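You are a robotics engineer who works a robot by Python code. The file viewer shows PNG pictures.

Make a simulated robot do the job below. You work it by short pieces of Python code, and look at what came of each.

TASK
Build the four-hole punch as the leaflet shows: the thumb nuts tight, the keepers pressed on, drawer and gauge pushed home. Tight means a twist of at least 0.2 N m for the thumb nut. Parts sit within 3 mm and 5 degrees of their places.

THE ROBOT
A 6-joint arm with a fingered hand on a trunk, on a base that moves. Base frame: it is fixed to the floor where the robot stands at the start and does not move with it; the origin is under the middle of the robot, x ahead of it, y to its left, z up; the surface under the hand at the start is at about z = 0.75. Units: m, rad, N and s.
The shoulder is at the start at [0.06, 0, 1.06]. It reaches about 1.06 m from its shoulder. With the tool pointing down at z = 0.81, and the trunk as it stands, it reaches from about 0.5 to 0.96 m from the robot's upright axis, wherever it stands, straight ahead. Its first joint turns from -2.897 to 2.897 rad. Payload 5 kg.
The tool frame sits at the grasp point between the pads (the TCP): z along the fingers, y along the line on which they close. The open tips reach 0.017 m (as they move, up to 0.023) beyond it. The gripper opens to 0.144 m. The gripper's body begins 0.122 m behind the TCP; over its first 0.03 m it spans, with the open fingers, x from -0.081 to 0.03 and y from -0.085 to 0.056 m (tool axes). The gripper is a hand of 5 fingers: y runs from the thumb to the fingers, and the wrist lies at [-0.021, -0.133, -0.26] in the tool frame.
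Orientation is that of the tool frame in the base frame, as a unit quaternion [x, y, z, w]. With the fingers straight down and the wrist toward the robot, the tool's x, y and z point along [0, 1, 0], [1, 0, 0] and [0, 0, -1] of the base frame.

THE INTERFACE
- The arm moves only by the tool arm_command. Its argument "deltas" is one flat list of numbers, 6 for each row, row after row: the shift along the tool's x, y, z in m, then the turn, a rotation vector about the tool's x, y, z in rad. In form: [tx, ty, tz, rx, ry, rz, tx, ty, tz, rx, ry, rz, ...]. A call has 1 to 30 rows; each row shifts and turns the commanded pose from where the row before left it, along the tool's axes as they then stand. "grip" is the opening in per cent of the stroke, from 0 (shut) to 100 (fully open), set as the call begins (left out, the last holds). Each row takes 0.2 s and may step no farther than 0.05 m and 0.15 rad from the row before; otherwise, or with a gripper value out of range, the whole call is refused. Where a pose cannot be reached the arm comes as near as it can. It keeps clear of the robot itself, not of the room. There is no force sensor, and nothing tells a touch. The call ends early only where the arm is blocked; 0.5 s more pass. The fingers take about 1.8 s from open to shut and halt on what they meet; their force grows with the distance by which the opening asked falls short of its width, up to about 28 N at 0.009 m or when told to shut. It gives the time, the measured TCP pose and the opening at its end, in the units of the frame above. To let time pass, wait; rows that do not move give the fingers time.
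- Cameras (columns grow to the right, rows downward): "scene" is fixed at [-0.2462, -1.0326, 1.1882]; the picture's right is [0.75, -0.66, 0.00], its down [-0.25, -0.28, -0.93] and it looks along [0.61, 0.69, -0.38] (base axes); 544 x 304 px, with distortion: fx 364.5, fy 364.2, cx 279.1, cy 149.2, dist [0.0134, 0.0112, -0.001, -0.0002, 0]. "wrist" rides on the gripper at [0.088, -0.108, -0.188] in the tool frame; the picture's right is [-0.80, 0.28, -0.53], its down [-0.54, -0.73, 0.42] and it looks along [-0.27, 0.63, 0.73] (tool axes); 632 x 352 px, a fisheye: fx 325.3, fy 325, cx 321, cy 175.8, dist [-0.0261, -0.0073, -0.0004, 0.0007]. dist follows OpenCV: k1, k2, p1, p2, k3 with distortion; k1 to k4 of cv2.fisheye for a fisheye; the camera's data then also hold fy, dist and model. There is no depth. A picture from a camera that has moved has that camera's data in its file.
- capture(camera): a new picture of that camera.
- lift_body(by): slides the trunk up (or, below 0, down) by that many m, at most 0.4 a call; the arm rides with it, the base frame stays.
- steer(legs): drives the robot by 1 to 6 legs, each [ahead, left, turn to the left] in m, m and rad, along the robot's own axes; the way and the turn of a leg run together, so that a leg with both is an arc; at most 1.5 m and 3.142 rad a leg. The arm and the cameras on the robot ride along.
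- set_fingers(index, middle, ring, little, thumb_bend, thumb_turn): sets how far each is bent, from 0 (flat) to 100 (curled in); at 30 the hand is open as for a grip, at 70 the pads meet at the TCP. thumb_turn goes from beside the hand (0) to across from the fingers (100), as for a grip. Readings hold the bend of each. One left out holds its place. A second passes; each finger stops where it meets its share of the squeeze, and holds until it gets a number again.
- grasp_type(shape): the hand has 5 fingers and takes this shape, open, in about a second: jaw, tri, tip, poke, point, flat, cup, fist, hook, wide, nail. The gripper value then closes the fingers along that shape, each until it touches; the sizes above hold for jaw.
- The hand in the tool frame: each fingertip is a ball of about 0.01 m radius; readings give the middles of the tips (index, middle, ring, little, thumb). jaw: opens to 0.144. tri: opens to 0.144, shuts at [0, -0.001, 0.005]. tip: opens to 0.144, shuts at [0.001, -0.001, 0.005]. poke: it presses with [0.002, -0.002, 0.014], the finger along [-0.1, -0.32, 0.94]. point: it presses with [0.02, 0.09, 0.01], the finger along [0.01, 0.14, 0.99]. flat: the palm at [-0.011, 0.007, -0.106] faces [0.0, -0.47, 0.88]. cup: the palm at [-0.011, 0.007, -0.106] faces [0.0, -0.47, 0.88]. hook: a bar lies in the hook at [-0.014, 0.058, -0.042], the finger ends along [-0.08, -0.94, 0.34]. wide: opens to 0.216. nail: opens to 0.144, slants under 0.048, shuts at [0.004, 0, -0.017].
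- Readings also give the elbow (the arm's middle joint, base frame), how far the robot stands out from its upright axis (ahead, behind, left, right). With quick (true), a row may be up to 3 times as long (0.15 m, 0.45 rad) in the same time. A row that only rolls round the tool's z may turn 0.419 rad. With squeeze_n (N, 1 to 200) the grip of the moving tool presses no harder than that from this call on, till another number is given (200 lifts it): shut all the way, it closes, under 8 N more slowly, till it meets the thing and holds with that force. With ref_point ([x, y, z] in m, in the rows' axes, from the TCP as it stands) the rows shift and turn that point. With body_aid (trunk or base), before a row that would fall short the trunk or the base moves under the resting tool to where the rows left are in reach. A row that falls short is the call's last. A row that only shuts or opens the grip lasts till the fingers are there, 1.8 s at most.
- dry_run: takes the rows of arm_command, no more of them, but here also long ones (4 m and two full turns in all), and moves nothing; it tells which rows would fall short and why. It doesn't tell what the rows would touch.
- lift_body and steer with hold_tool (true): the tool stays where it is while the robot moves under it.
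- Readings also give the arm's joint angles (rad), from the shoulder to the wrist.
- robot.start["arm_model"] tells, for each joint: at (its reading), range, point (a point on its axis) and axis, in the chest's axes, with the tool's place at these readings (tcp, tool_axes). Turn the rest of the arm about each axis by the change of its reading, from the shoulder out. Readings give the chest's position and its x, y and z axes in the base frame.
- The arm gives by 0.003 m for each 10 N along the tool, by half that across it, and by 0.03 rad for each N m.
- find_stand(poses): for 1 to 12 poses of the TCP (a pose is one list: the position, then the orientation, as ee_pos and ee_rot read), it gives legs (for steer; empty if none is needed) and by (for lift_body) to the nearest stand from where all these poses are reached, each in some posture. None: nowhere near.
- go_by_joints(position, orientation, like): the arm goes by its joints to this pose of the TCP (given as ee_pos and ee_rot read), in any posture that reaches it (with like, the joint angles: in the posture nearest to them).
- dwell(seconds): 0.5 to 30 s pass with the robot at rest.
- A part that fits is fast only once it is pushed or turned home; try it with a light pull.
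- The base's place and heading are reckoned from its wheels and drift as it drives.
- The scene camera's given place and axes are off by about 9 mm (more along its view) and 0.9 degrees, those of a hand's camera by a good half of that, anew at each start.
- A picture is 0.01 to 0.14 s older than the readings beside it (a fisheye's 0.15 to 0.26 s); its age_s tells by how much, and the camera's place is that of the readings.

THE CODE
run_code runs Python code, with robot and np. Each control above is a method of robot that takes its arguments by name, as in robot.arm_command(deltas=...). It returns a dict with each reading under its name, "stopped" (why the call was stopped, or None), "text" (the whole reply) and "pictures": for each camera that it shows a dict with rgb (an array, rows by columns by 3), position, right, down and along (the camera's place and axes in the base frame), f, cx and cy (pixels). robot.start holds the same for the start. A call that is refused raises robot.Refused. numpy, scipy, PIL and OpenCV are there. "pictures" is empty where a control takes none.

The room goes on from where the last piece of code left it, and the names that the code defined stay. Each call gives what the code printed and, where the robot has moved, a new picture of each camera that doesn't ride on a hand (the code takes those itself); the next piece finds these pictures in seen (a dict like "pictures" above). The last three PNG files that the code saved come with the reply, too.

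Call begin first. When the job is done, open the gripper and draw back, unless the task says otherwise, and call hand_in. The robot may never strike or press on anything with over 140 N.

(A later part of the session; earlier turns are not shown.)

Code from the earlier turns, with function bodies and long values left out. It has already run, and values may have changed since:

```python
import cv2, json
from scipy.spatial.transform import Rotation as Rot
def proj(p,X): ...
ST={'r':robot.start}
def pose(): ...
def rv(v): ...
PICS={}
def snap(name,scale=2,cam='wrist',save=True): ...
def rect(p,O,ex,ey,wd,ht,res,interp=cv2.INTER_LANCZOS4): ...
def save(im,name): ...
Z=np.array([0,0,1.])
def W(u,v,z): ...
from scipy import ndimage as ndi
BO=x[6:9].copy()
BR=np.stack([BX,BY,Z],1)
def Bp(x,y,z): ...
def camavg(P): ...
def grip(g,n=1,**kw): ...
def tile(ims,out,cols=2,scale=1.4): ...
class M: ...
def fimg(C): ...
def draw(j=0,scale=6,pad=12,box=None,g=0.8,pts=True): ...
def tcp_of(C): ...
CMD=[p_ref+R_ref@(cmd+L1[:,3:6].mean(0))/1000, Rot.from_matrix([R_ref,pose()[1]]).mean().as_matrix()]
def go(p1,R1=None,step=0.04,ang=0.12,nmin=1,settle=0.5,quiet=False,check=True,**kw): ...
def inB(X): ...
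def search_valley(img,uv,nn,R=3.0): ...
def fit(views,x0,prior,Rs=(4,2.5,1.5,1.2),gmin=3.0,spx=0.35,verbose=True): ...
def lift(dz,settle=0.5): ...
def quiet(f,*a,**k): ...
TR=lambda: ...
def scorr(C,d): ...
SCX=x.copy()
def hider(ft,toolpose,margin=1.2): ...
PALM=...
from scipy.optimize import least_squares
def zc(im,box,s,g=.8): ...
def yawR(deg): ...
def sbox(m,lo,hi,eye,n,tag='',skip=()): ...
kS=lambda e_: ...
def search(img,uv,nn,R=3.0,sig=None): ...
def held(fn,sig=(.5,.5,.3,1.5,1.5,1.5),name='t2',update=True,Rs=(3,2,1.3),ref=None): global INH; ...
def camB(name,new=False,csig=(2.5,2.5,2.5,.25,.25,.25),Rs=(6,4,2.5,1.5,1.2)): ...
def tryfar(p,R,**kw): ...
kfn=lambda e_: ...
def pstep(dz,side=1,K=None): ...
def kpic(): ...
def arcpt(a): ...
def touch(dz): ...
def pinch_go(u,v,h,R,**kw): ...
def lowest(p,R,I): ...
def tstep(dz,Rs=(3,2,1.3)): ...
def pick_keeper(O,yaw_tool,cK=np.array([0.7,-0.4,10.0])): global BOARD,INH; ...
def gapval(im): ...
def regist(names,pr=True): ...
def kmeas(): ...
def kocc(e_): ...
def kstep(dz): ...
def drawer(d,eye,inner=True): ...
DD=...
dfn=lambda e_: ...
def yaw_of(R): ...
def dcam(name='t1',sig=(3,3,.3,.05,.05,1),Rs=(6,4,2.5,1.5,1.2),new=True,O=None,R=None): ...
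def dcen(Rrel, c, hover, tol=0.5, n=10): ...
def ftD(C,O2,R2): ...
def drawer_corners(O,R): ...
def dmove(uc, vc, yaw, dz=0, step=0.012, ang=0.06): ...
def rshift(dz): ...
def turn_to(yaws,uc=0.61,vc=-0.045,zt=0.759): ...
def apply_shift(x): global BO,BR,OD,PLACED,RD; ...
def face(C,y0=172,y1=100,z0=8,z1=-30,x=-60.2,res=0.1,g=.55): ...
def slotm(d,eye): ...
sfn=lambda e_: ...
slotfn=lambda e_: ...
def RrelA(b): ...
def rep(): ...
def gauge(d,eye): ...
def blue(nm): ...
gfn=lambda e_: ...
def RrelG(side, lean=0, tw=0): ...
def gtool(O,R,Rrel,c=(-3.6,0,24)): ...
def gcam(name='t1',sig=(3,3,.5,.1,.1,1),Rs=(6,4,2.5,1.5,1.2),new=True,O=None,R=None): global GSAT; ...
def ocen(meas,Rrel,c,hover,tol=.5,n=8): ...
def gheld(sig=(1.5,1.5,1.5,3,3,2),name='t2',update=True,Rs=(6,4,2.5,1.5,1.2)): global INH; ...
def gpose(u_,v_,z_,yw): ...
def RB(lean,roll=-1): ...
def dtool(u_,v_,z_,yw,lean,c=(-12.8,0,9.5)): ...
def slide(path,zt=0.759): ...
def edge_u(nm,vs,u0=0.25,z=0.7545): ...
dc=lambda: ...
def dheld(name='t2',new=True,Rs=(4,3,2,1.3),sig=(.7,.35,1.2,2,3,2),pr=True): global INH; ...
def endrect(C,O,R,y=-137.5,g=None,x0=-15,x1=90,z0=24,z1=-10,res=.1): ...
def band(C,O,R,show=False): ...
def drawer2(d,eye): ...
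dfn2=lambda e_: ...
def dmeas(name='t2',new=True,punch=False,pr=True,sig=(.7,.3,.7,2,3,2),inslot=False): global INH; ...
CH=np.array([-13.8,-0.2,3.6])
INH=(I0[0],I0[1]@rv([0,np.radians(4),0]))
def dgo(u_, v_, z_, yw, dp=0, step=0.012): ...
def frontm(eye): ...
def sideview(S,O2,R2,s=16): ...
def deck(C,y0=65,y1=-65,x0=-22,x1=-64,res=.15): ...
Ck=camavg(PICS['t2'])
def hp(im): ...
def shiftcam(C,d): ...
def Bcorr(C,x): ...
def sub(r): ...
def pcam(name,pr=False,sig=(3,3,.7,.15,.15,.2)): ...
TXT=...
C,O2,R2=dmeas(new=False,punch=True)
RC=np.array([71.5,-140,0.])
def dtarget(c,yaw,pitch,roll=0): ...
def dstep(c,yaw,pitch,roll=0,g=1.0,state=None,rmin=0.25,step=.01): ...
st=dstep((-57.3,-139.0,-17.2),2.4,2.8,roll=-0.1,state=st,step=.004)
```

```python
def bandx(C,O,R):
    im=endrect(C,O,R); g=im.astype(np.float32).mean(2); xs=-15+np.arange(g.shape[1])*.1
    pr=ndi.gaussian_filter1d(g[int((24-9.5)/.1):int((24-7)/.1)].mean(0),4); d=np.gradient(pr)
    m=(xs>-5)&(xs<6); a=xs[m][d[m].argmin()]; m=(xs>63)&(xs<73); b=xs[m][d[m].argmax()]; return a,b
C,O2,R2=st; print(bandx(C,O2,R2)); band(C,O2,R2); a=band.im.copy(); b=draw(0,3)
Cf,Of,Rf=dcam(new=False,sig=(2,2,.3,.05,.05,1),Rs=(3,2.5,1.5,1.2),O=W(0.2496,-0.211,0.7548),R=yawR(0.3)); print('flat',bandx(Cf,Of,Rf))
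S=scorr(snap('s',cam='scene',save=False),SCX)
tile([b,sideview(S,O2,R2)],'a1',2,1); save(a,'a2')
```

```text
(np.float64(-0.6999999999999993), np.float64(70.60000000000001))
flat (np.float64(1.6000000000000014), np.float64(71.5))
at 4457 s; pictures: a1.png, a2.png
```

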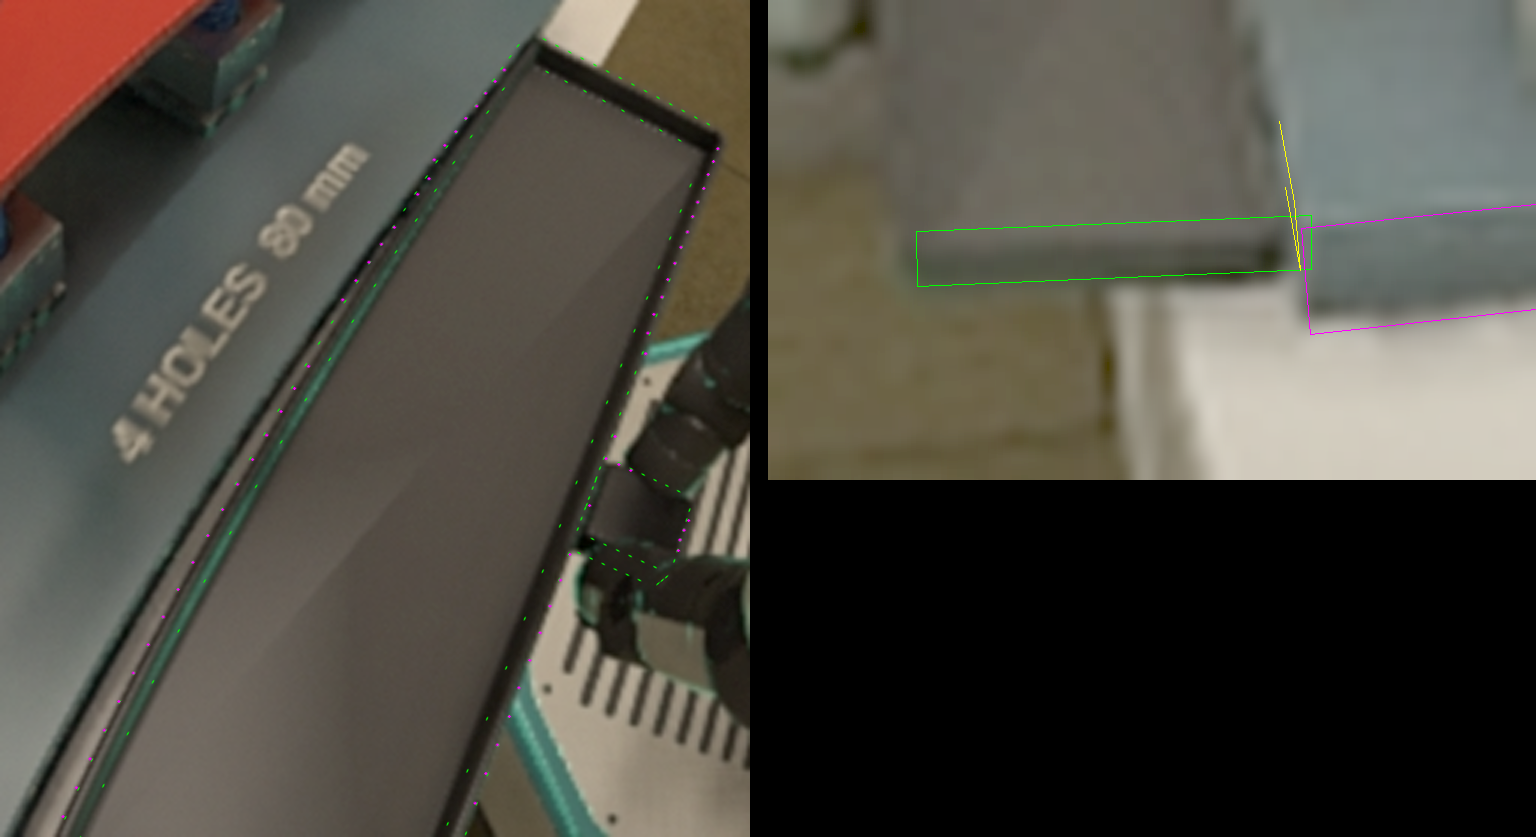

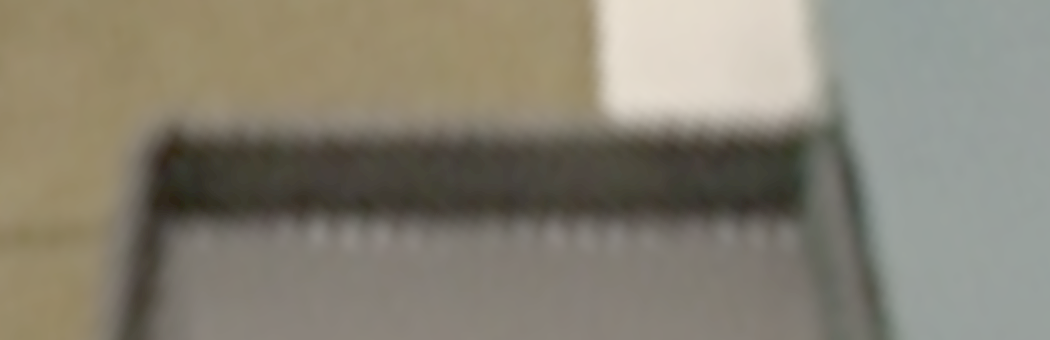

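```python
VX=[2.3]
def drawer3(d,eye,cut=None):
    m=M(); L,D,H,w_,f=d['L'],d['D'],d['H'],d['w'],d['f']
    m.seg((VX[0],-L+6,6),(VX[0],L-6,6),40,'rib',.0)
    m.seg((D,-L,0 if eye[0]>D else H),(D,L,0 if eye[0]>D else H),40,'o',.02)
    sbox(m,[-d['tl'],-d['tw'],d['t0']],[0,d['tw'],d['t1']],eye,(6,6,3),'tab',skip=((1,1,0),(1,1,1),(2,1,0),(2,1,1)))
    return m.done()
dfn3=lambda e_:drawer3(DD,e_)
# calibrate the valley on the flat picture
def valley_off(C,O,R):
    Pw=O+np.array([[VX[0],y,6] for y in np.linspace(-125,70,30)])@R.T/1000; uv=proj(C,Pw); e1=proj(C,Pw+R[:,0]*1e-3)-uv; t=proj(C,Pw+R[:,1]*1e-4)-uv; t/=np.linalg.norm(t,axis=1)[:,None]; nn=np.c_[-t[:,1],t[:,0]]
    off,g=search_valley(fimg(C),uv,nn,3); return (off/(e1*nn).sum(1)).round(2),g.round(0)
print(valley_off(Cf,Of,Rf)); print(valley_off(*st))
```

```text
(array([ 1.72, -0.53,  1.71, -0.89, -0.91, -0.92,  1.92, -1.  , -1.22, -1.22,  2.17,  2.11, -1.11, -1.18,  2.2 ,  2.23,  2.34,  2.  ,  2.29, -1.36,  2.06,
        1.88,  1.27,  2.09,  2.03,  1.64, -0.32, -1.38, -1.33, -1.31]), array([7., 6., 7., 6., 6., 6., 6., 6., 5., 5., 6., 7., 4., 4., 6., 5., 5., 4., 4., 1., 3., 2., 1., 2., 2., 2., 1., 1., 1., 3.], dtype=float32))
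(array([-1.35, -1.84, -0.9 , -0.53, -1.27, -0.29, -0.2 , -0.33, -0.04,  0.28, -0.05,  0.25,  0.51,  0.77,  0.6 ,  0.76,  0.74,  0.98,  1.12,  1.28,  1.41,
        1.44,  1.43,  1.7 ,  1.76,  1.68, -0.42, -0.41, -0.32, -0.27]), array([10.,  9.,  8.,  7.,  8.,  8.,  7.,  7.,  7.,  6.,  6.,  6.,  6.,  5.,  6.,  7.,  7.,  7.,  6.,  6.,  5.,  7.,  7.,  6.,  6.,  6.,  4.,  6.,  6.,  7.],
      dtype=float32))
at 4457 s; pictures: none, as the robot has not moved
```

```python
def wallrect(C,O,R,x0=-8,x1=14,z=1.5): return rect(C,O+R@np.array([x1,100,z])/1000,-R[:,1],-R[:,0],.245,(x1-x0)/1000,.00015,cv2.INTER_CUBIC)
ims=[wallrect(Cf,Of,Rf),wallrect(*st),wallrect(Cf,Of,Rf,60,82,10.7),wallrect(*st,60,82,10.7)]
tile([np.clip(255*(i/140.)**.8,0,255).astype(np.uint8) for i in ims],'a1',1,1.1)
```

```text
at 4457 s; pictures: a1.png
```

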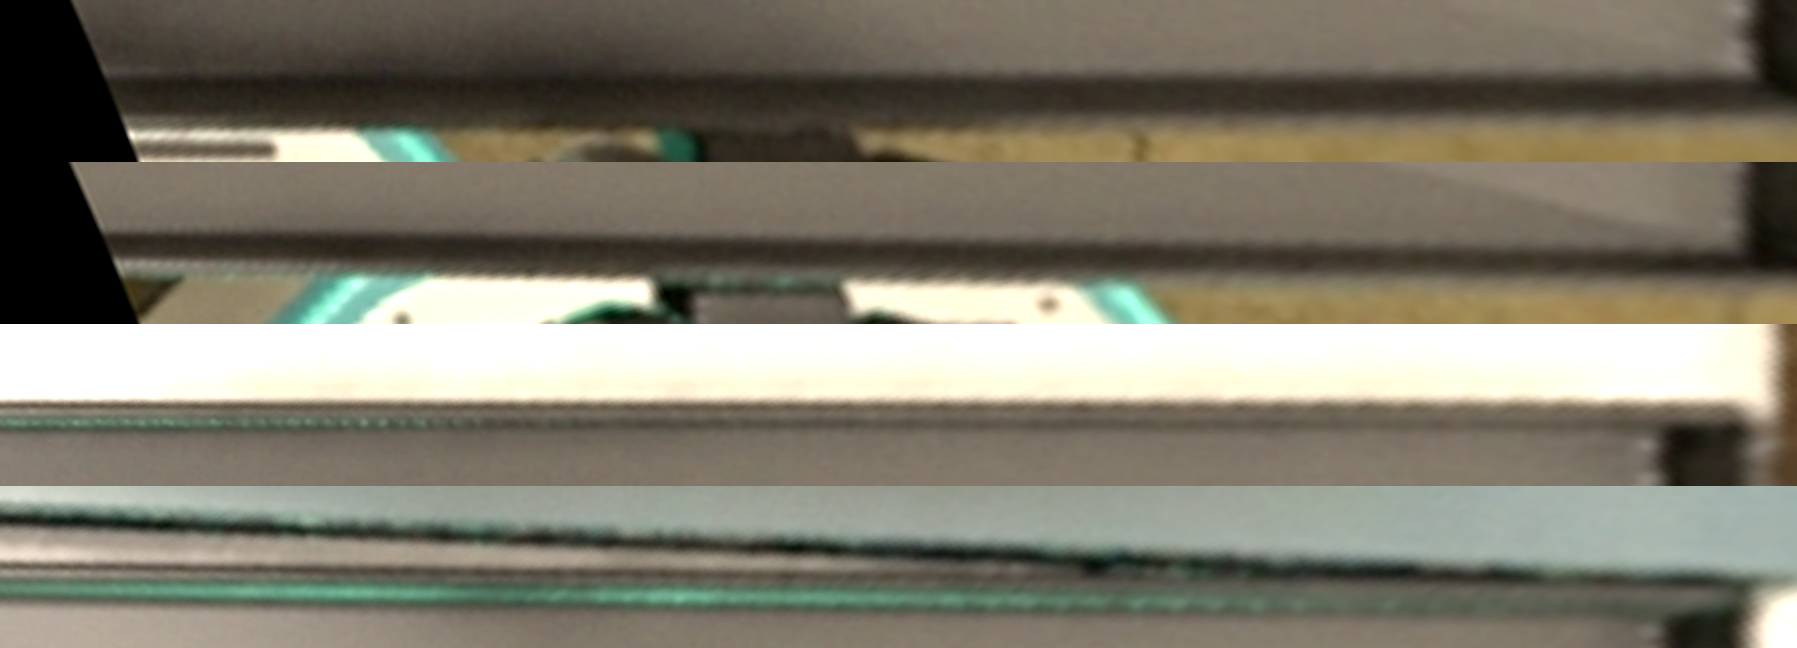

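```python
def foot(C,O,R):
    g=wallrect(C,O,R).astype(np.float32).mean(2); xs=14-np.arange(g.shape[0])*.15; Y=[];X=[]
    for y in np.arange(70,-130,-10.):
        c=int((100-y)/.15); pr=ndi.gaussian_filter1d(g[:,c-30:c+30].mean(1),4,order=1); m=(xs>-1.5)&(xs<9); i=np.where(m)[0][pr[m].argmin()]
        if pr[i]<-.25: Y.append(y); X.append(xs[i])
    Y=np.array(Y); X=np.array(X); w_=np.ones(len(X))
    for it in range(6): k=np.polyfit(Y,X,1,w=w_); r=X-np.polyval(k,Y); w_=1/np.sqrt(1+(r/.2)**2)
    return np.polyval(k,[-120,60]),np.median(np.abs(r)),len(X)
print(foot(Cf,Of,Rf),foot(*st)); FX=foot(Cf,Of,Rf)[0].mean()
def drawer3(d,eye):
    m=M(); L,D,H=d['L'],d['D'],d['H']
    m.seg((D,-L,0 if eye[0]>D else H),(D,L,0 if eye[0]>D else H),50,'back',.02)
    sbox(m,[-d['tl'],-d['tw'],d['t0']],[0,d['tw'],d['t1']],eye,(6,6,3),'tab',skip=((1,1,0),(1,1,1),(2,1,0),(2,1,1)))
    return m.done()
def dmeas(name='t2',new=True,punch=True,pr=True,sig=(1,.3,.7,2,3,2),bx=(12,60)):
    global INH
    P=snap(name,save=False) if new else PICS[name]; C=pcam(name) if punch else camavg(P)
    p,R=tcp_of(C); ft=np.array(P['rd']['fingertips'])[[0,4]].mean(0); piv=p+R@ft; R0=R@INH[1]
    def ps(x): Rr=R0@rv(np.radians(x[3:])); return piv-Rr@(np.array(CH)+x[:3])/1000,Rr
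    def v(x): return C,[(*ps(x),dfn3)],PALM
    h0=hider(P['rd']['fingertips'],tcp_of); v.hide=lambda C,Pw,uv,tag:h0(C,Pw,uv,tag)|((tag=='back')&(((Pw-BO)@BR[:,0])*1000>-64.5)); x=np.zeros(6)
    def line(O,Rr,pts): q=proj(C,O+np.array(pts)@Rr.T/1000); t=q[1]-q[0]; return q,np.array([-t[1],t[0]])/np.linalg.norm(t)
    for Rs in ((.6,),(2,),(1.5,1.2)):
        O,Rr=ps(x); b=band(C,O,Rr); zc_=(b[0]+b[3])/2; sl=np.tan(np.radians((b[1]+b[4])/2)); q,nn=line(O,Rr,[[xx,-137.5,zc_+sl*(xx-36)] for xx in bx])
        fx=foot(C,O,Rr)[0]; fq=[line(O,Rr,[[fx[i],y,1.5],[fx[i]+(fx[1]-fx[0])/180,y+1,1.5]]) for i,y in enumerate((-120,60))]
        def prior(x):
            O,Rr=ps(x); m=proj(C,O+np.array([[xx,-137.5,6.0] for xx in bx]+[[FX,-120,1.5],[FX,60,1.5]])@Rr.T/1000)
            return np.r_[x/np.array(sig),((m[:2]-q)@nn)/.05,[(m[2+i]-fq[i][0][0])@fq[i][1]/.06 for i in(0,1)]]
        x,sd=quiet(fit,[v],x,prior,Rs=Rs)
    O2,R2=ps(x); INH=(R.T@(O2-p),R.T@R2); b=band(C,O2,R2); dmeas.b=b; dmeas.c=CH+x[:3]; RB_=BR.T@R2
    if pr:
        print('yaw %.2f pitch %.1f roll %.2f'%(np.degrees(np.arctan2(RB_[1,0],RB_[0,0])),np.degrees(-np.arcsin(R2[2,0])),np.degrees(np.arcsin(R2[2,1]))),'pinch',(CH+x[:3]).round(1),'band',b[[0,3,1,4]].round(1),'foot',foot(C,O2,R2)[0].round(1),'n',len(fit.last[4][0]),'%.2f'%np.median(np.abs(fit.last[4][0])),'w',P['rd']['gripper_width'],'t',round(P['rd']['t']))
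        print('    back corners R',inB(O2+R2@np.array([71.5,-140,0])/1000).round(1),'L',inB(O2+R2@np.array([71.5,140,0])/1000).round(1),'origin',inB(O2).round(1),'cam',pcam.x[:3].round(1))
    return C,O2,R2
CH=np.array([-13.1,-0.25,4.2]); st=dmeas(new=False); st=dmeas(new=False)
```

```text
(array([3.847, 3.958]), np.float64(0.06884816445373088), 20) (array([2.207, 4.501]), np.float64(0.03756960429332423), 20)
yaw 1.57 pitch 5.4 roll -0.31 pinch [-12.8  -0.1   4.6] band [10.5  1.5 -0.1  0.2] foot [4.  3.8] n 17 0.06 w 0.0181 t 4457
    back corners R [ -60.  -139.6  -20.9] L [-67.8 140.  -22.4] origin [-135.2   -1.8  -14.9] cam [ 2.4 -1.5 -0.2]
yaw 1.57 pitch 5.4 roll -0.32 pinch [-12.8  -0.1   4.6] band [10.5  1.5 -0.1  0.2] foot [4.  3.8] n 17 0.06 w 0.0181 t 4457
    back corners R [ -60.  -139.6  -20.9] L [-67.8 140.  -22.5] origin [-135.2   -1.8  -14.9] cam [ 2.4 -1.5 -0.2]
at 4457 s; pictures: none, as the robot has not moved
```

```python
def rc(st): return inB(st[1]+st[2]@RC/1000)
def lc(st): return inB(st[1]+st[2]@np.array([71.5,140,0])/1000)
go(CMD[0]-BR[:,0]*0.004,step=.004,quiet=True); st=dmeas()
ZT=-17.0
for k in range(6):
    c=rc(st); l=lc(st)
    if -63.5<c[0]<-60.9 and -140<c[1]<-138 and abs(c[2]-ZT)<.55 and abs(l[2]-c[2])<1.5: print('ready'); break
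    if -63.5<c[0]<-60.9 and -140<c[1]<-138 and abs(l[2]-c[2])<1.5 and abs(c[2]-ZT)<2: lift((ZT-c[2])/1000); st=dmeas()
    else: st=dstep((-62.3,-139,ZT),2.2,2.0,state=st,g=1 if k<2 else .7,step=.004)
```

```text
go err [ 3.5 -0.8 -0.7] [-0.15 -0.06 -0.01]
yaw 2.39 pitch 4.9 roll -0.37 pinch [-13.  -0.   5.] band [10.5  1.5 -0.1  0. ] foot [3.9 3.9] n 29 0.10 w 0.0182 t 4458
    back corners R [ -60.5 -139.3  -21. ] L [-72.4 140.2 -22.8] origin [-137.7   -2.5  -15.8] cam [ 1.6 -1.3  0.3]
yaw 2.96 pitch 4.6 roll 0.12 pinch [-13.7   0.2   5. ] band [10.5  1.5 -0.2  0.1] foot [3.9 3.9] n 42 0.15 w 0.0182 t 4459
    back corners R [ -61.5 -138.5  -21.1] L [-75.9 140.8 -20.5] origin [-140.    -2.5  -15. ] cam [ 2.6 -0.9  0.1]
yaw 1.96 pitch 3.4 roll 0.61 pinch [-13.6   0.2   5. ] band [10.5  1.5  0.  -0. ] foot [4.  3.9] n 47 0.14 w 0.0179 t 4460
    back corners R [ -63.7 -139.5  -20.1] L [-73.1 140.  -17.2] origin [-139.8   -2.2  -14.4] cam [ 2.  -1.  -0.1]
yaw 2.66 pitch 4.9 roll -0.65 pinch [-13.4   0.1   5.9] band [10.6  1.4  0.   0.1] foot [3.9 3.9] n 34 0.17 w 0.0146 t 4462
    back corners R [ -60.8 -137.5  -20.3] L [-74.1 141.8 -23.4] origin [-138.7   -1.2  -15.8] cam [ 2.7 -1.3 -0.1]
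yaw 3.03 pitch 5.6 roll -0.61 pinch [-13.4   0.    6.2] band [10.6  1.4 -0.   0.1] foot [3.9 3.9] n 33 0.21 w 0.0143 t 4463
    back corners R [ -60.9 -138.   -20.9] L [-76.1 141.3 -23.9] origin [-139.6   -2.1  -15.5] cam [ 3.2 -1.1  0.4]
yaw 1.42 pitch 3.9 roll 0.07 pinch [-12.8  -0.    6.1] band [10.6  1.4  0.   0.1] foot [4.  3.9] n 40 0.16 w 0.0144 t 4464
    back corners R [ -64.5 -140.5  -20. ] L [-71.5 139.  -19.6] origin [-139.4   -2.6  -14.9] cam [ 3.1 -1.7  0.4]
yaw 1.84 pitch 2.6 roll 0.14 pinch [-12.9  -0.2   5.9] band [10.5  1.5  0.   0. ] foot [3.9 3.9] n 33 0.12 w 0.0144 t 4465
    back corners R [ -63.2 -139.7  -17.8] L [-72.2 139.8 -17.1] origin [-139.2   -2.3  -14.1] cam [ 2.4 -1.7  0.5]
at 4465 s; pictures: scene
```

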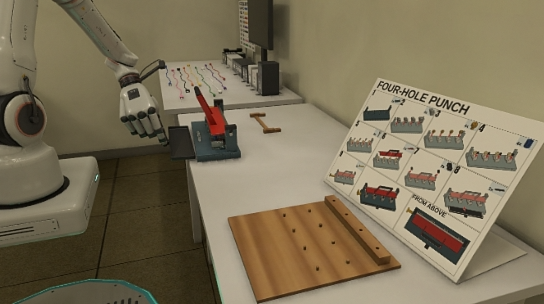

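```python
CH=np.array([-13.0,-0.15,5.6])
lift(0.001); st=dmeas(); c=rc(st)
if -17.8<c[2]<-16.0:
    go(CMD[0]+BR[:,0]*(-57.0-c[0])/1000,step=.003,quiet=True); st=dmeas()
print(np.array(ST['r']['joint angles']).round(2),TR(),np.degrees(np.arcsin(CMD[1][:,2]@BR[:,0])))
save(zc(PICS['t2']['rgb'],(180,30,380,352),4,.6),'a1')
```

```text
yaw 1.84 pitch 2.6 roll 0.16 pinch [-12.9  -0.    6. ] band [10.5  1.5  0.   0.1] foot [3.9 3.9] n 33 0.11 w 0.0144 t 4466
    back corners R [ -63.2 -139.9  -17.9] L [-72.2 139.5 -17.2] origin [-139.2   -2.5  -14.3] cam [ 2.5 -1.7  0.5]
[-1.08  0.33  0.    2.05 -1.    1.59  2.62] [-0.371, 0.219] 18.44532562856036
at 4466 s; pictures: scene, a1.png
```

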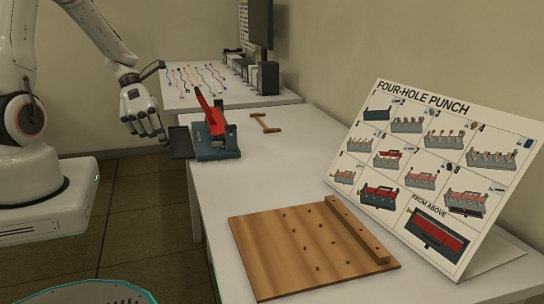

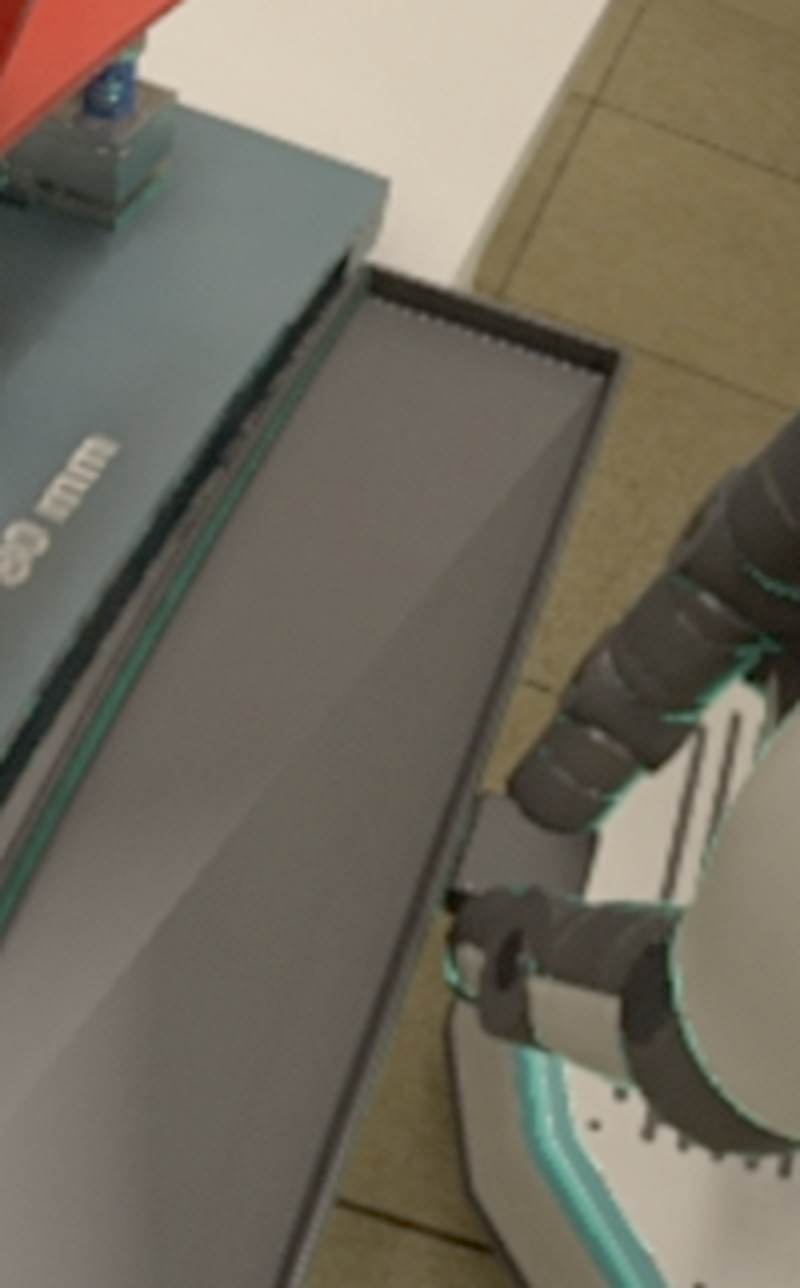

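```python
CMD[0]=CMD[0]-Z*0.001
lift(0.0015); st=dmeas(); c=rc(st)
if -17.6<c[2]<-15.9:
    go(CMD[0]+BR[:,0]*(-56.5-c[0])/1000+BR[:,1]*(-139.2-c[1])/1000+Z*(-17-c[2])/2000,step=.003,quiet=True); st=dmeas()
print(TR())
save(zc(PICS['t2']['rgb'],(200,50,340,190),7,.6),'a1')
```

```text
yaw 1.83 pitch 2.6 roll 0.18 pinch [-12.9  -0.1   5.9] band [10.6  1.5  0.   0. ] foot [3.9 3.9] n 34 0.13 w 0.0144 t 4468
    back corners R [ -63.  -139.3  -16. ] L [-72.  140.1 -15.1] origin [-139.    -1.9  -12.3] cam [ 2.5 -1.1  0.3]
yaw 1.99 pitch 3.5 roll -0.39 pinch [-13.   -0.1   5.3] band [10.6  1.4 -0.   0.1] foot [3.9 3.9] n 4 1.03 w 0.0144 t 4469
    back corners R [ -55.8 -139.3  -15.6] L [-65.8 140.1 -17.5] origin [-132.2   -2.   -12.3] cam [ 3.  -1.4  0.4]
[-0.373, 0.217]
at 4469 s; pictures: scene, a1.png
```

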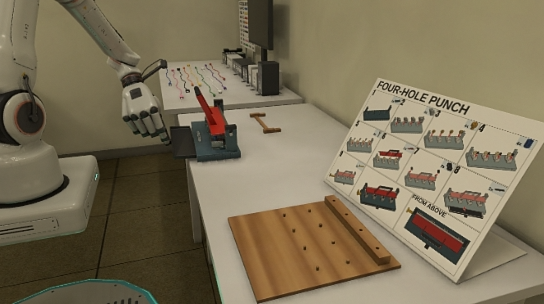

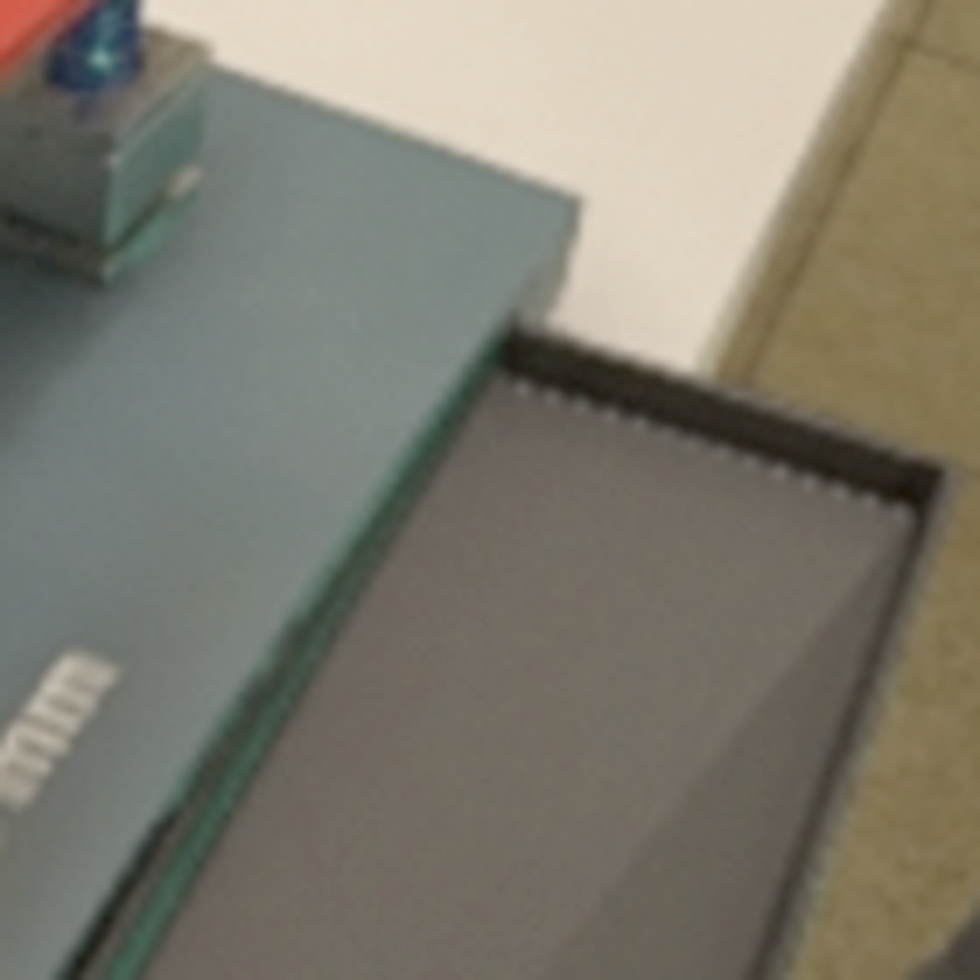

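```python
st=dstep((-53,-140.0,-16.4),0.7,3.2,roll=-0.1,state=st,step=.003)
save(zc(PICS['t2']['rgb'],(60,30,380,352),3,.6),'a1')
```

```text
yaw 0.20 pitch 3.6 roll -0.10 pinch [-13.1  -0.1   5.3] band [10.6  1.5 -0.1  0.1] foot [3.9 3.9] n 2 0.56 w 0.0116 t 4470
    back corners R [ -54.7 -139.8  -16. ] L [-55.8 139.8 -16.5] origin [-126.7   -0.3  -11.8] cam [ 3.2 -1.2  0.2]
at 4470 s; pictures: scene, a1.png
```

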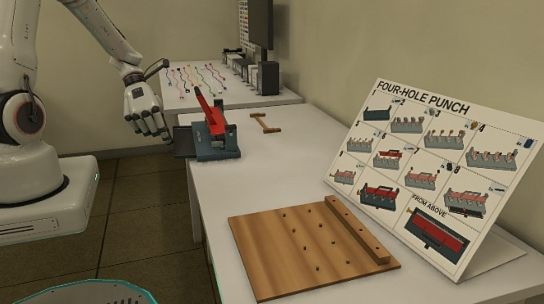

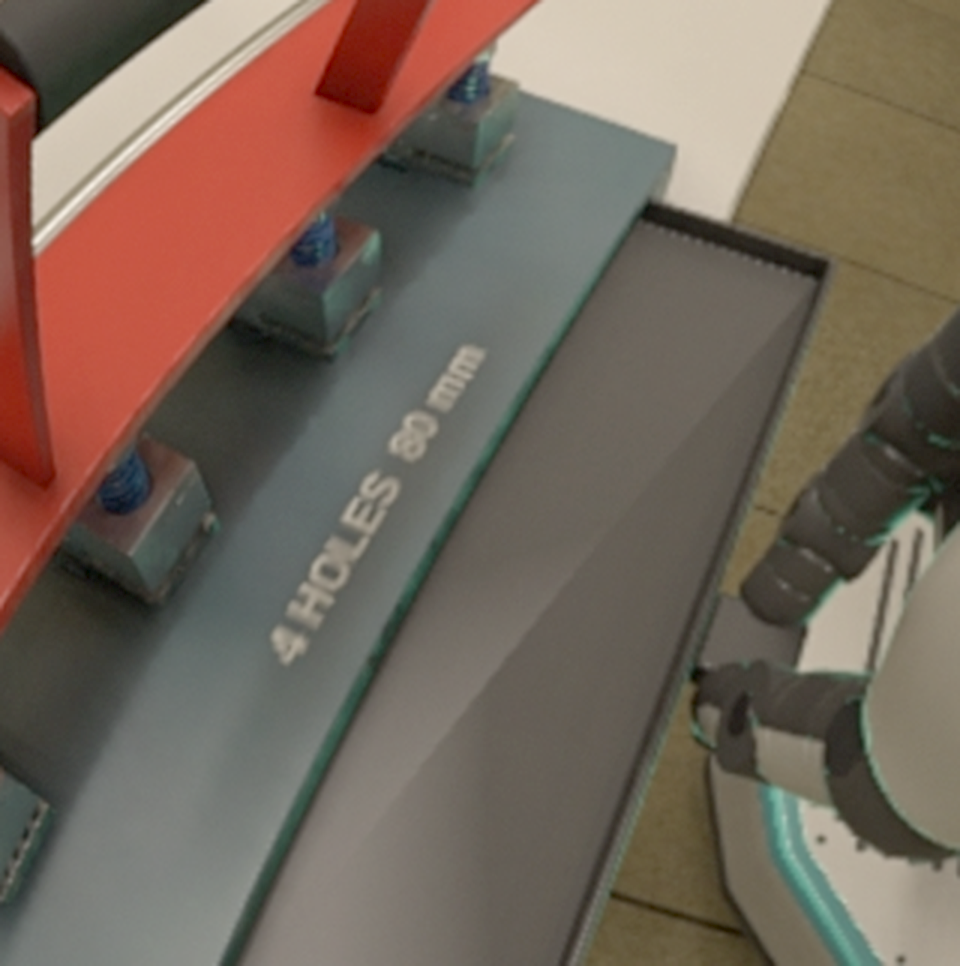

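```python
print(ftD(*st)[[0,4]].ravel())
go(CMD[0]+BR[:,0]*0.025-Z*0.0035,step=.005,quiet=True)
C=pcam(snap('t2',save=False) and 't2',True); p,R=tcp_of(C); O_=p+R@INH[0]; R_=R@INH[1]; print(inB(O_),foot(C,O_,R_),ST['r']['gripper_width'],ftD(C,O_,R_)[[0,4]].ravel())
save(zc(PICS['t2']['rgb'],(60,30,380,352),3,.6),'a1')
```

```text
[-13.3 -15.3   5.6 -12.8  15.1   5.1]
pcam [ 2.   -1.54  0.26 -0.03  0.01  0.04] n 3 12 rms 0.27
[-101.443   -0.288  -16.072] (array([3.597, 4.317]), np.float64(0.0399729660935384), 20) 0.0115 [-13.3 -15.3   5.6 -12.8  15.1   5.1]
at 4472 s; pictures: scene, a1.png
```

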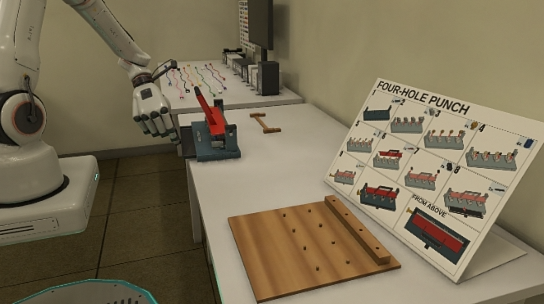

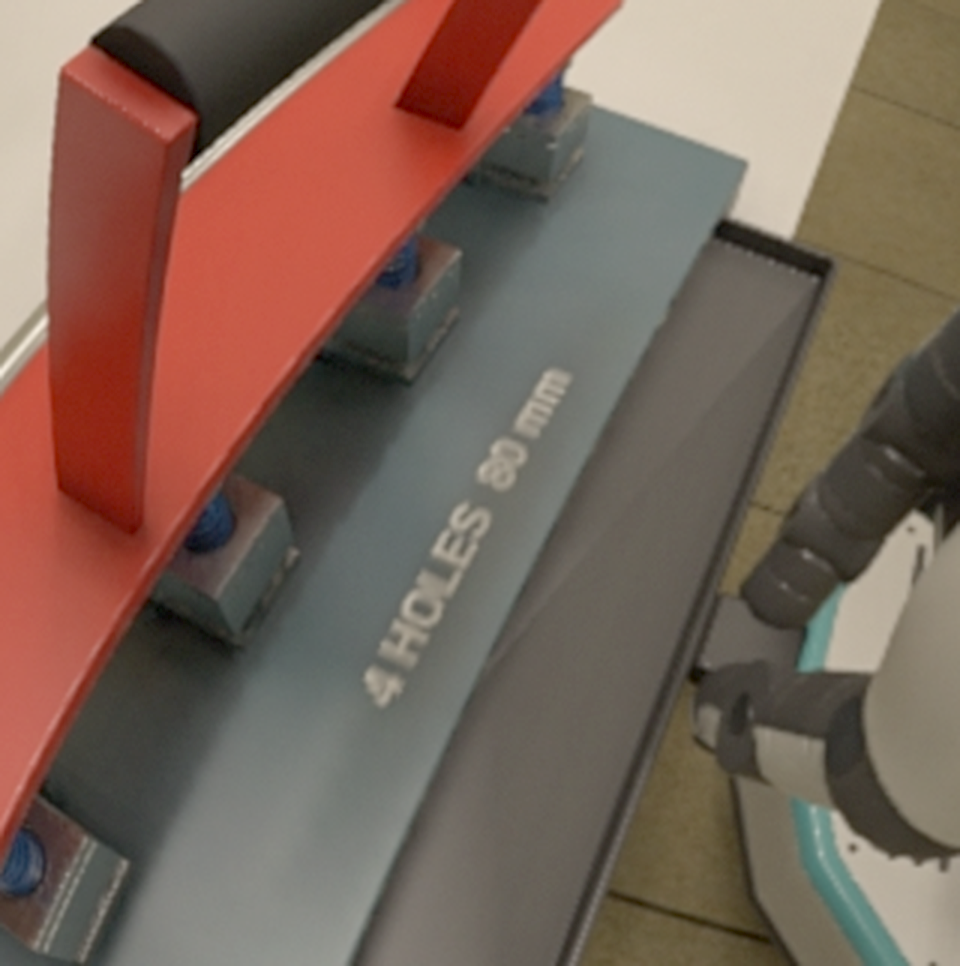

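```python
def dpos(pr=True,name='t2',new=True,xg=None):
    if new: snap(name,save=False)
    C=pcam(name); p,R=tcp_of(C); O_=p+R@INH[0]; xg=inB(O_)[0] if xg is None else xg
    O0=Bp(xg,0,-17.5); f=foot(C,O0,BR); ft=np.array(PICS[name]['rd']['fingertips'])[[0,4]]; tips=np.array([inB(p+R@a) for a in ft])
    if pr: print('drawer front x (right,left)',(xg+f[0]-FX).round(2),'res %.2f n %d'%f[1:],'by hand %.1f'%inB(O_)[0],'tips',tips.round(1).ravel(),'cam',pcam.x[[0,1,2,5]].round(1),'lag',(BR.T@(pose()[0]-CMD[0])*1000).round(1),'w',PICS[name]['rd']['gripper_width'])
    return xg+f[0].mean()-FX
dpos(new=False)
for d_ in (12,12,8):
    go(CMD[0]+BR[:,0]*d_/1000,step=.004,quiet=True); x_=dpos()
save(zc(PICS['t2']['rgb'],(120,30,400,352),3,.6),'a1')
```

```text
drawer front x (right,left) [-101.03 -101.25] res 0.04 n 20 by hand -101.4 tips [-114.3  -15.7   -9.6 -114.    14.8  -10.2] cam [ 2.  -1.5  0.3  0. ] lag [2.3 1.9 1.5] w 0.0115
drawer front x (right,left) [-88.37 -88.43] res 0.02 n 20 by hand -88.7 tips [-101.6  -15.6  -10.2 -101.3   14.9  -10.8] cam [ 2.1 -1.8  0.   0.1] lag [2.  2.5 0.5] w 0.0115
drawer front x (right,left) [-76.08 -77.06] res 0.04 n 20 by hand -76.8 tips [-89.7 -15.9 -10.4 -89.8  14.9 -10.1] cam [ 3.9 -1.9  0.4  0. ] lag [0.3 1.5 0.5] w 0.0136
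drawer front x (right,left) [-63.84 -63.83] res 0.01 n 20 by hand -68.8 tips [-81.7 -16.2 -10.4 -81.7  16.5 -10.9] cam [ 2.9 -0.8  0.3 -0. ] lag [0.6 0.  0.1] w 0.0137
at 4477 s; pictures: scene, a1.png
```

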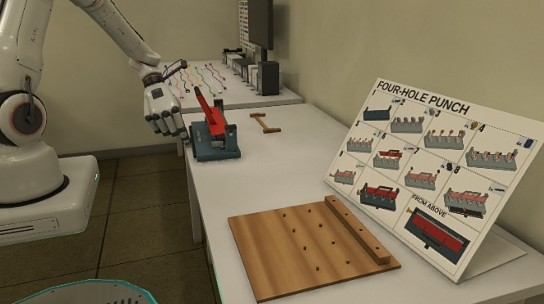

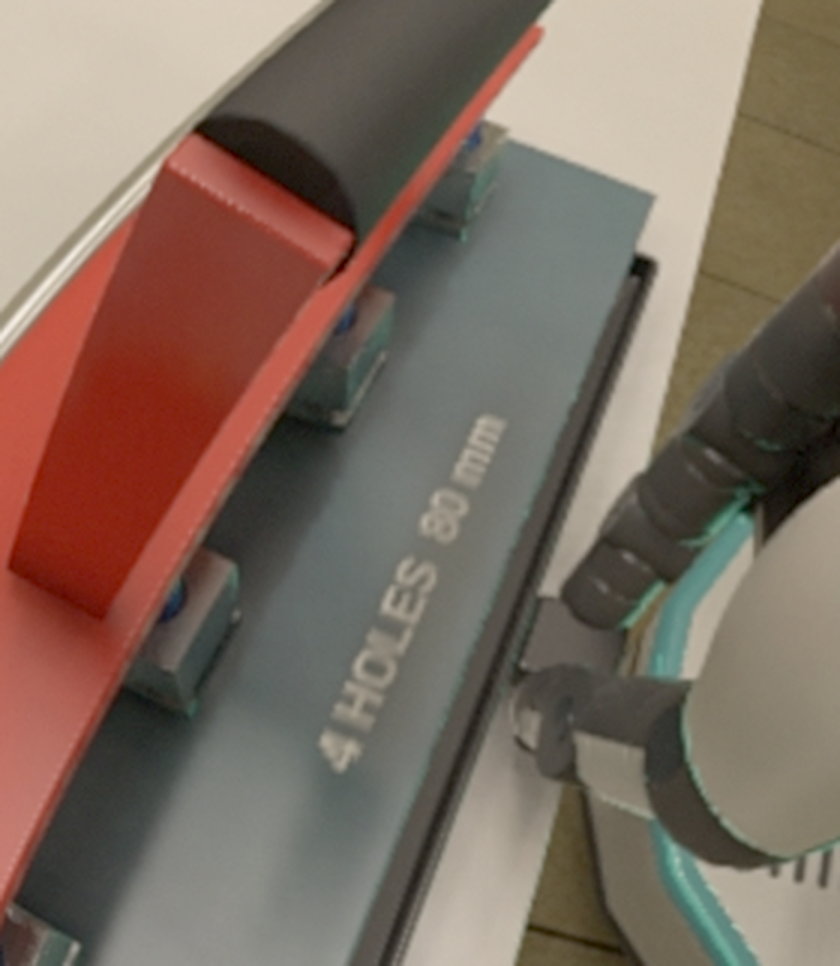

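```python
def outer(C,ys=(-125,-105,-85,-70,45,60,75),z=-6.8,x0=-80,x1=-52):
    out=[]; xs=np.arange(x0,x1,.1); img=C['rgb'].astype(np.float32).mean(2)
    for y in ys:
        pr=0
        for dy in(-4,-2,0,2,4):
            uv=proj(C,np.array([Bp(x,y+dy,z) for x in xs])).astype(np.float32); pr=pr+cv2.remap(img,uv[None,:,0],uv[None,:,1],cv2.INTER_CUBIC)[0]/5
        d=ndi.gaussian_filter1d(pr,3,order=1); out.append(xs[d.argmin()])
    return np.array(out)
def dpos(name='t2',new=True):
    if new: snap(name,save=False)
    C=pcam(name); p,R=tcp_of(C); O_=p+R@INH[0]; ft=np.array(PICS[name]['rd']['fingertips'])[[0,4]]; tips=np.array([inB(p+R@a) for a in ft]); o=outer(C,x0=-74)
    print('front x',o.round(1),'by hand %.1f'%inB(O_)[0],'tips',tips.round(1).ravel(),'cam',pcam.x[[0,1,2,5]].round(1),'lag',(BR.T@(pose()[0]-CMD[0])*1000).round(1),'cmd x %.1f'%inB(CMD[0])[0],'tcp x %.1f'%inB(p)[0],'w',PICS[name]['rd']['gripper_width']); return o
dpos(new=False)
for d_ in (3,3,3):
    go(CMD[0]+BR[:,0]*d_/1000,step=.003,quiet=True); dpos()
save(zc(PICS['t2']['rgb'],(200,70,380,352),4,.6),'a1')
```

```text
front x [-69.2 -69.3 -69.4 -69.3 -69.7 -69.7 -69.8] by hand -68.8 tips [-81.7 -16.2 -10.4 -81.7  16.5 -10.9] cam [ 2.9 -0.8  0.3 -0. ] lag [0.6 0.  0.1] cmd x -88.6 tcp x -84.7 w 0.0137
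front x [-65.7 -65.6 -65.8 -65.8 -66.3 -66.3 -66.4] by hand -65.4 tips [-78.3 -16.1 -10.1 -79.1  15.4  -9.4] cam [ 3.8 -2.   0.5  0. ] lag [0.3 0.6 0.2] cmd x -85.6 tcp x -81.3 w 0.0137
front x [-62.3 -62.3 -62.4 -62.4 -62.7 -62.8 -62.9] by hand -61.9 tips [-74.8 -16.2 -10.2 -75.6  15.3  -9.6] cam [ 2.4 -1.   0.4 -0. ] lag [2.9 0.3 0.5] cmd x -82.6 tcp x -77.8 w 0.0135
front x [-59.9 -59.9 -60.  -60.1 -60.5 -60.5 -60.6] by hand -59.5 tips [-72.4 -16.1 -10.  -73.2  15.5  -9.4] cam [ 3.7 -1.5  0.4  0. ] lag [0.5 1.7 1. ] cmd x -79.6 tcp x -75.4 w 0.0135
at 4480 s; pictures: scene, a1.png
```

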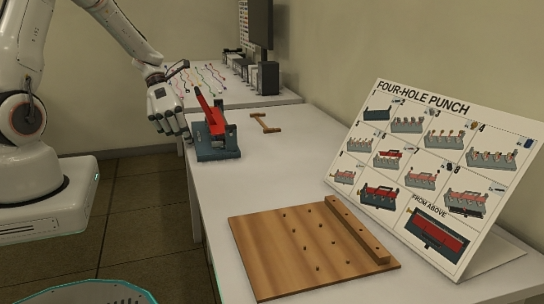

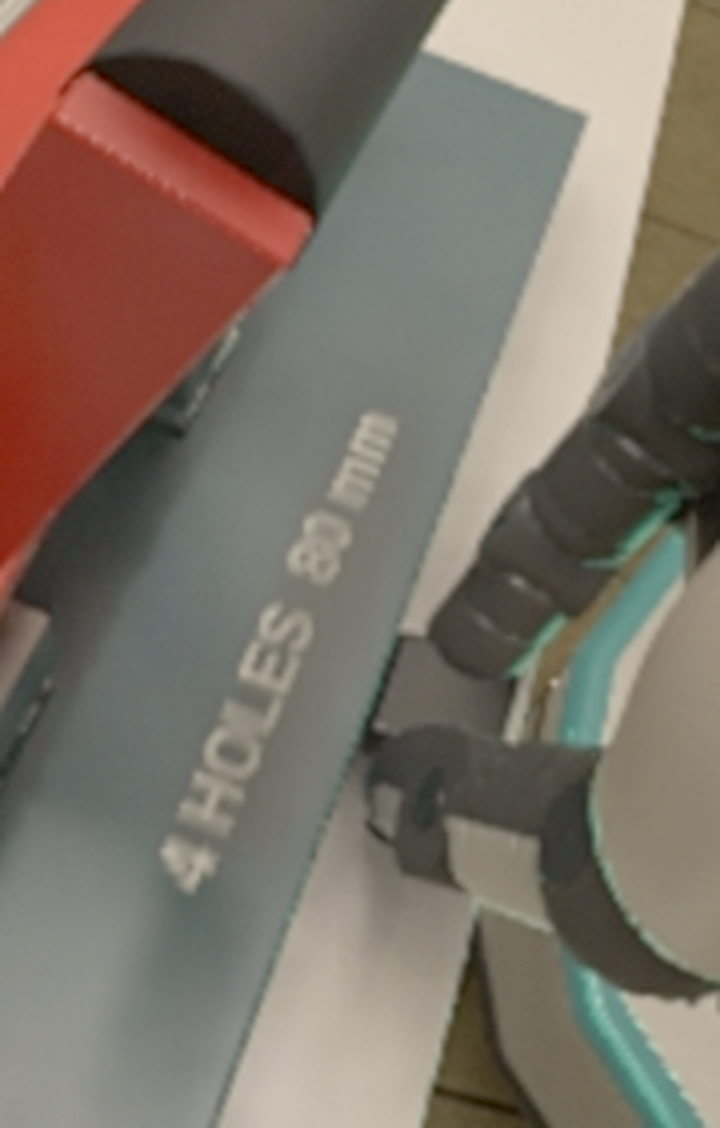

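```python
def tabend(C,ys=(-6,-3,0,3),z=-7.0):
    out=[]; xs=np.arange(-92,-74,.1); img=C['rgb'].astype(np.float32).mean(2)
    for y in ys:
        uv=proj(C,np.array([Bp(x,y,z) for x in xs])).astype(np.float32); pr=cv2.remap(img,uv[None,:,0],uv[None,:,1],cv2.INTER_CUBIC)[0]
        d=ndi.gaussian_filter1d(pr,3,order=1); out.append(xs[d.argmin()])
    return np.array(out)
def tabview(C): return (255*(rect(C,Bp(-50,30,-7),-BR[:,1],-BR[:,0],.06,.05,.0001)/255.)**.6).astype(np.uint8)
C=pcam('t2'); print(tabend(C)); ims=[tabview(C)]
for d_ in (2,1.5):
    go(CMD[0]+BR[:,0]*d_/1000,step=.003,quiet=True); dpos(); C=pcam('t2'); print(tabend(C)); ims.append(tabview(C))
tile(ims,'a1',3,1)
```

```text
[-84.2 -84.4 -84.3 -76.5]
front x [-59.9 -59.9 -60.  -60.  -60.2 -60.2 -60.2] by hand -57.5 tips [-70.3 -16.4 -11.  -71.2  15.2 -10.4] cam [ 3.3 -0.9  0.6  0. ] lag [ 1.5 -0.  -0.4] cmd x -77.6 tcp x -73.4 w 0.0135
[-82.1 -82.3 -82.1 -82.2]
front x [-60.1 -60.  -60.1 -60.1 -60.  -60.1 -60.2] by hand -55.9 tips [-68.8 -16.2 -10.3 -69.7  15.9 -10.2] cam [ 3.5 -1.2  0.1  0. ] lag [ 0.5 -0.4  1. ] cmd x -76.1 tcp x -71.8 w 0.0135
[-80.7 -80.9 -80.7 -80.9]
at 4482 s; pictures: scene, a1.png
```

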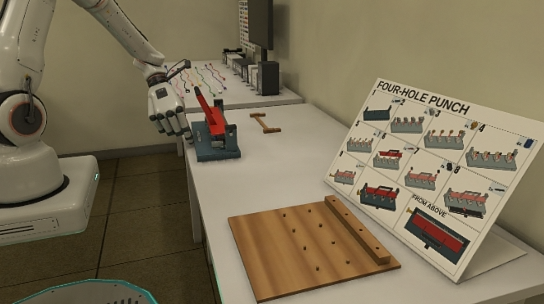

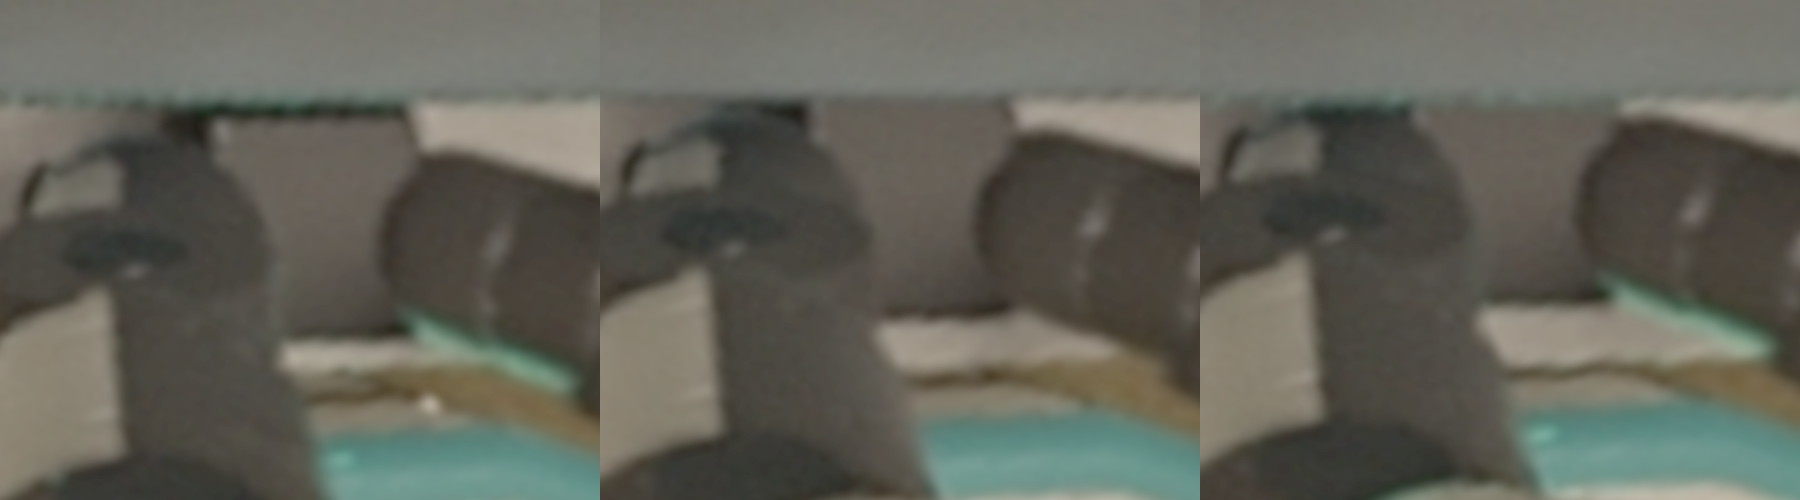

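```python
grip(13,n=3,squeeze_n=4); grip(17,n=3); snap('t2',save=False); C=pcam('t2'); print('released',tabend(C)); ims=[tabview(C)]
go(CMD[0]-BR[:,0]*0.0065,step=.003,quiet=True); dpos(); C=pcam('t2'); print(tabend(C)); ims.append(tabview(C))
r=grip(0,n=1,squeeze_n=16); r=grip(0,n=4); dpos(); C=pcam('t2'); print(tabend(C)); ims.append(tabview(C))
for d_ in (2,2):
    go(CMD[0]+BR[:,0]*d_/1000,step=.003,quiet=True); dpos(); C=pcam('t2'); print(tabend(C)); ims.append(tabview(C))
tile(ims,'a1',3,1)
```

```text
released [-80.6 -80.7 -80.7 -80.5]
front x [-59.9 -59.9 -59.9 -59.8 -59.9 -60.  -60. ] by hand -62.1 tips [-75.5 -24.3 -12.3 -75.9  21.4 -11.5] cam [ 3.8 -0.9  0.6  0. ] lag [ 1.8 -0.2 -1.1] cmd x -82.6 tcp x -77.9 w 0.0265
[-80.6 -80.6 -80.5 -80.9]
front x [-59.9 -59.8 -59.8 -59.8 -59.9 -60.  -59.9] by hand -63.0 tips [-76.2 -19.4 -11.9 -77.3  18.3 -12.3] cam [ 3.9 -1.   0.6 -0. ] lag [ 0.7  0.4 -0.6] cmd x -82.6 tcp x -78.9 w 0.0186
[-80.5 -80.7 -80.7 -80.8]
front x [-59.8 -59.9 -59.8 -59.8 -59.9 -60.  -60.1] by hand -62.5 tips [-75.8 -19.5 -11.8 -76.9  18.3 -12.1] cam [ 3.7 -1.8  0.8  0. ] lag [-0.8  0.4 -0.4] cmd x -80.6 tcp x -78.4 w 0.0186
[-80.2 -80.7 -80.7 -80.5]
front x [-60.  -59.9 -59.9 -59.8 -59.9 -60.1 -60.1] by hand -62.0 tips [-75.  -18.7 -11.9 -76.9  18.9 -11.4] cam [ 3.2 -1.9  0.2 -0. ] lag [-1.4  0.3 -0.1] cmd x -78.6 tcp x -77.8 w 0.0186
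[-91.6 -80.4 -80.4 -80.7]
at 4491 s; pictures: scene, a1.png
```

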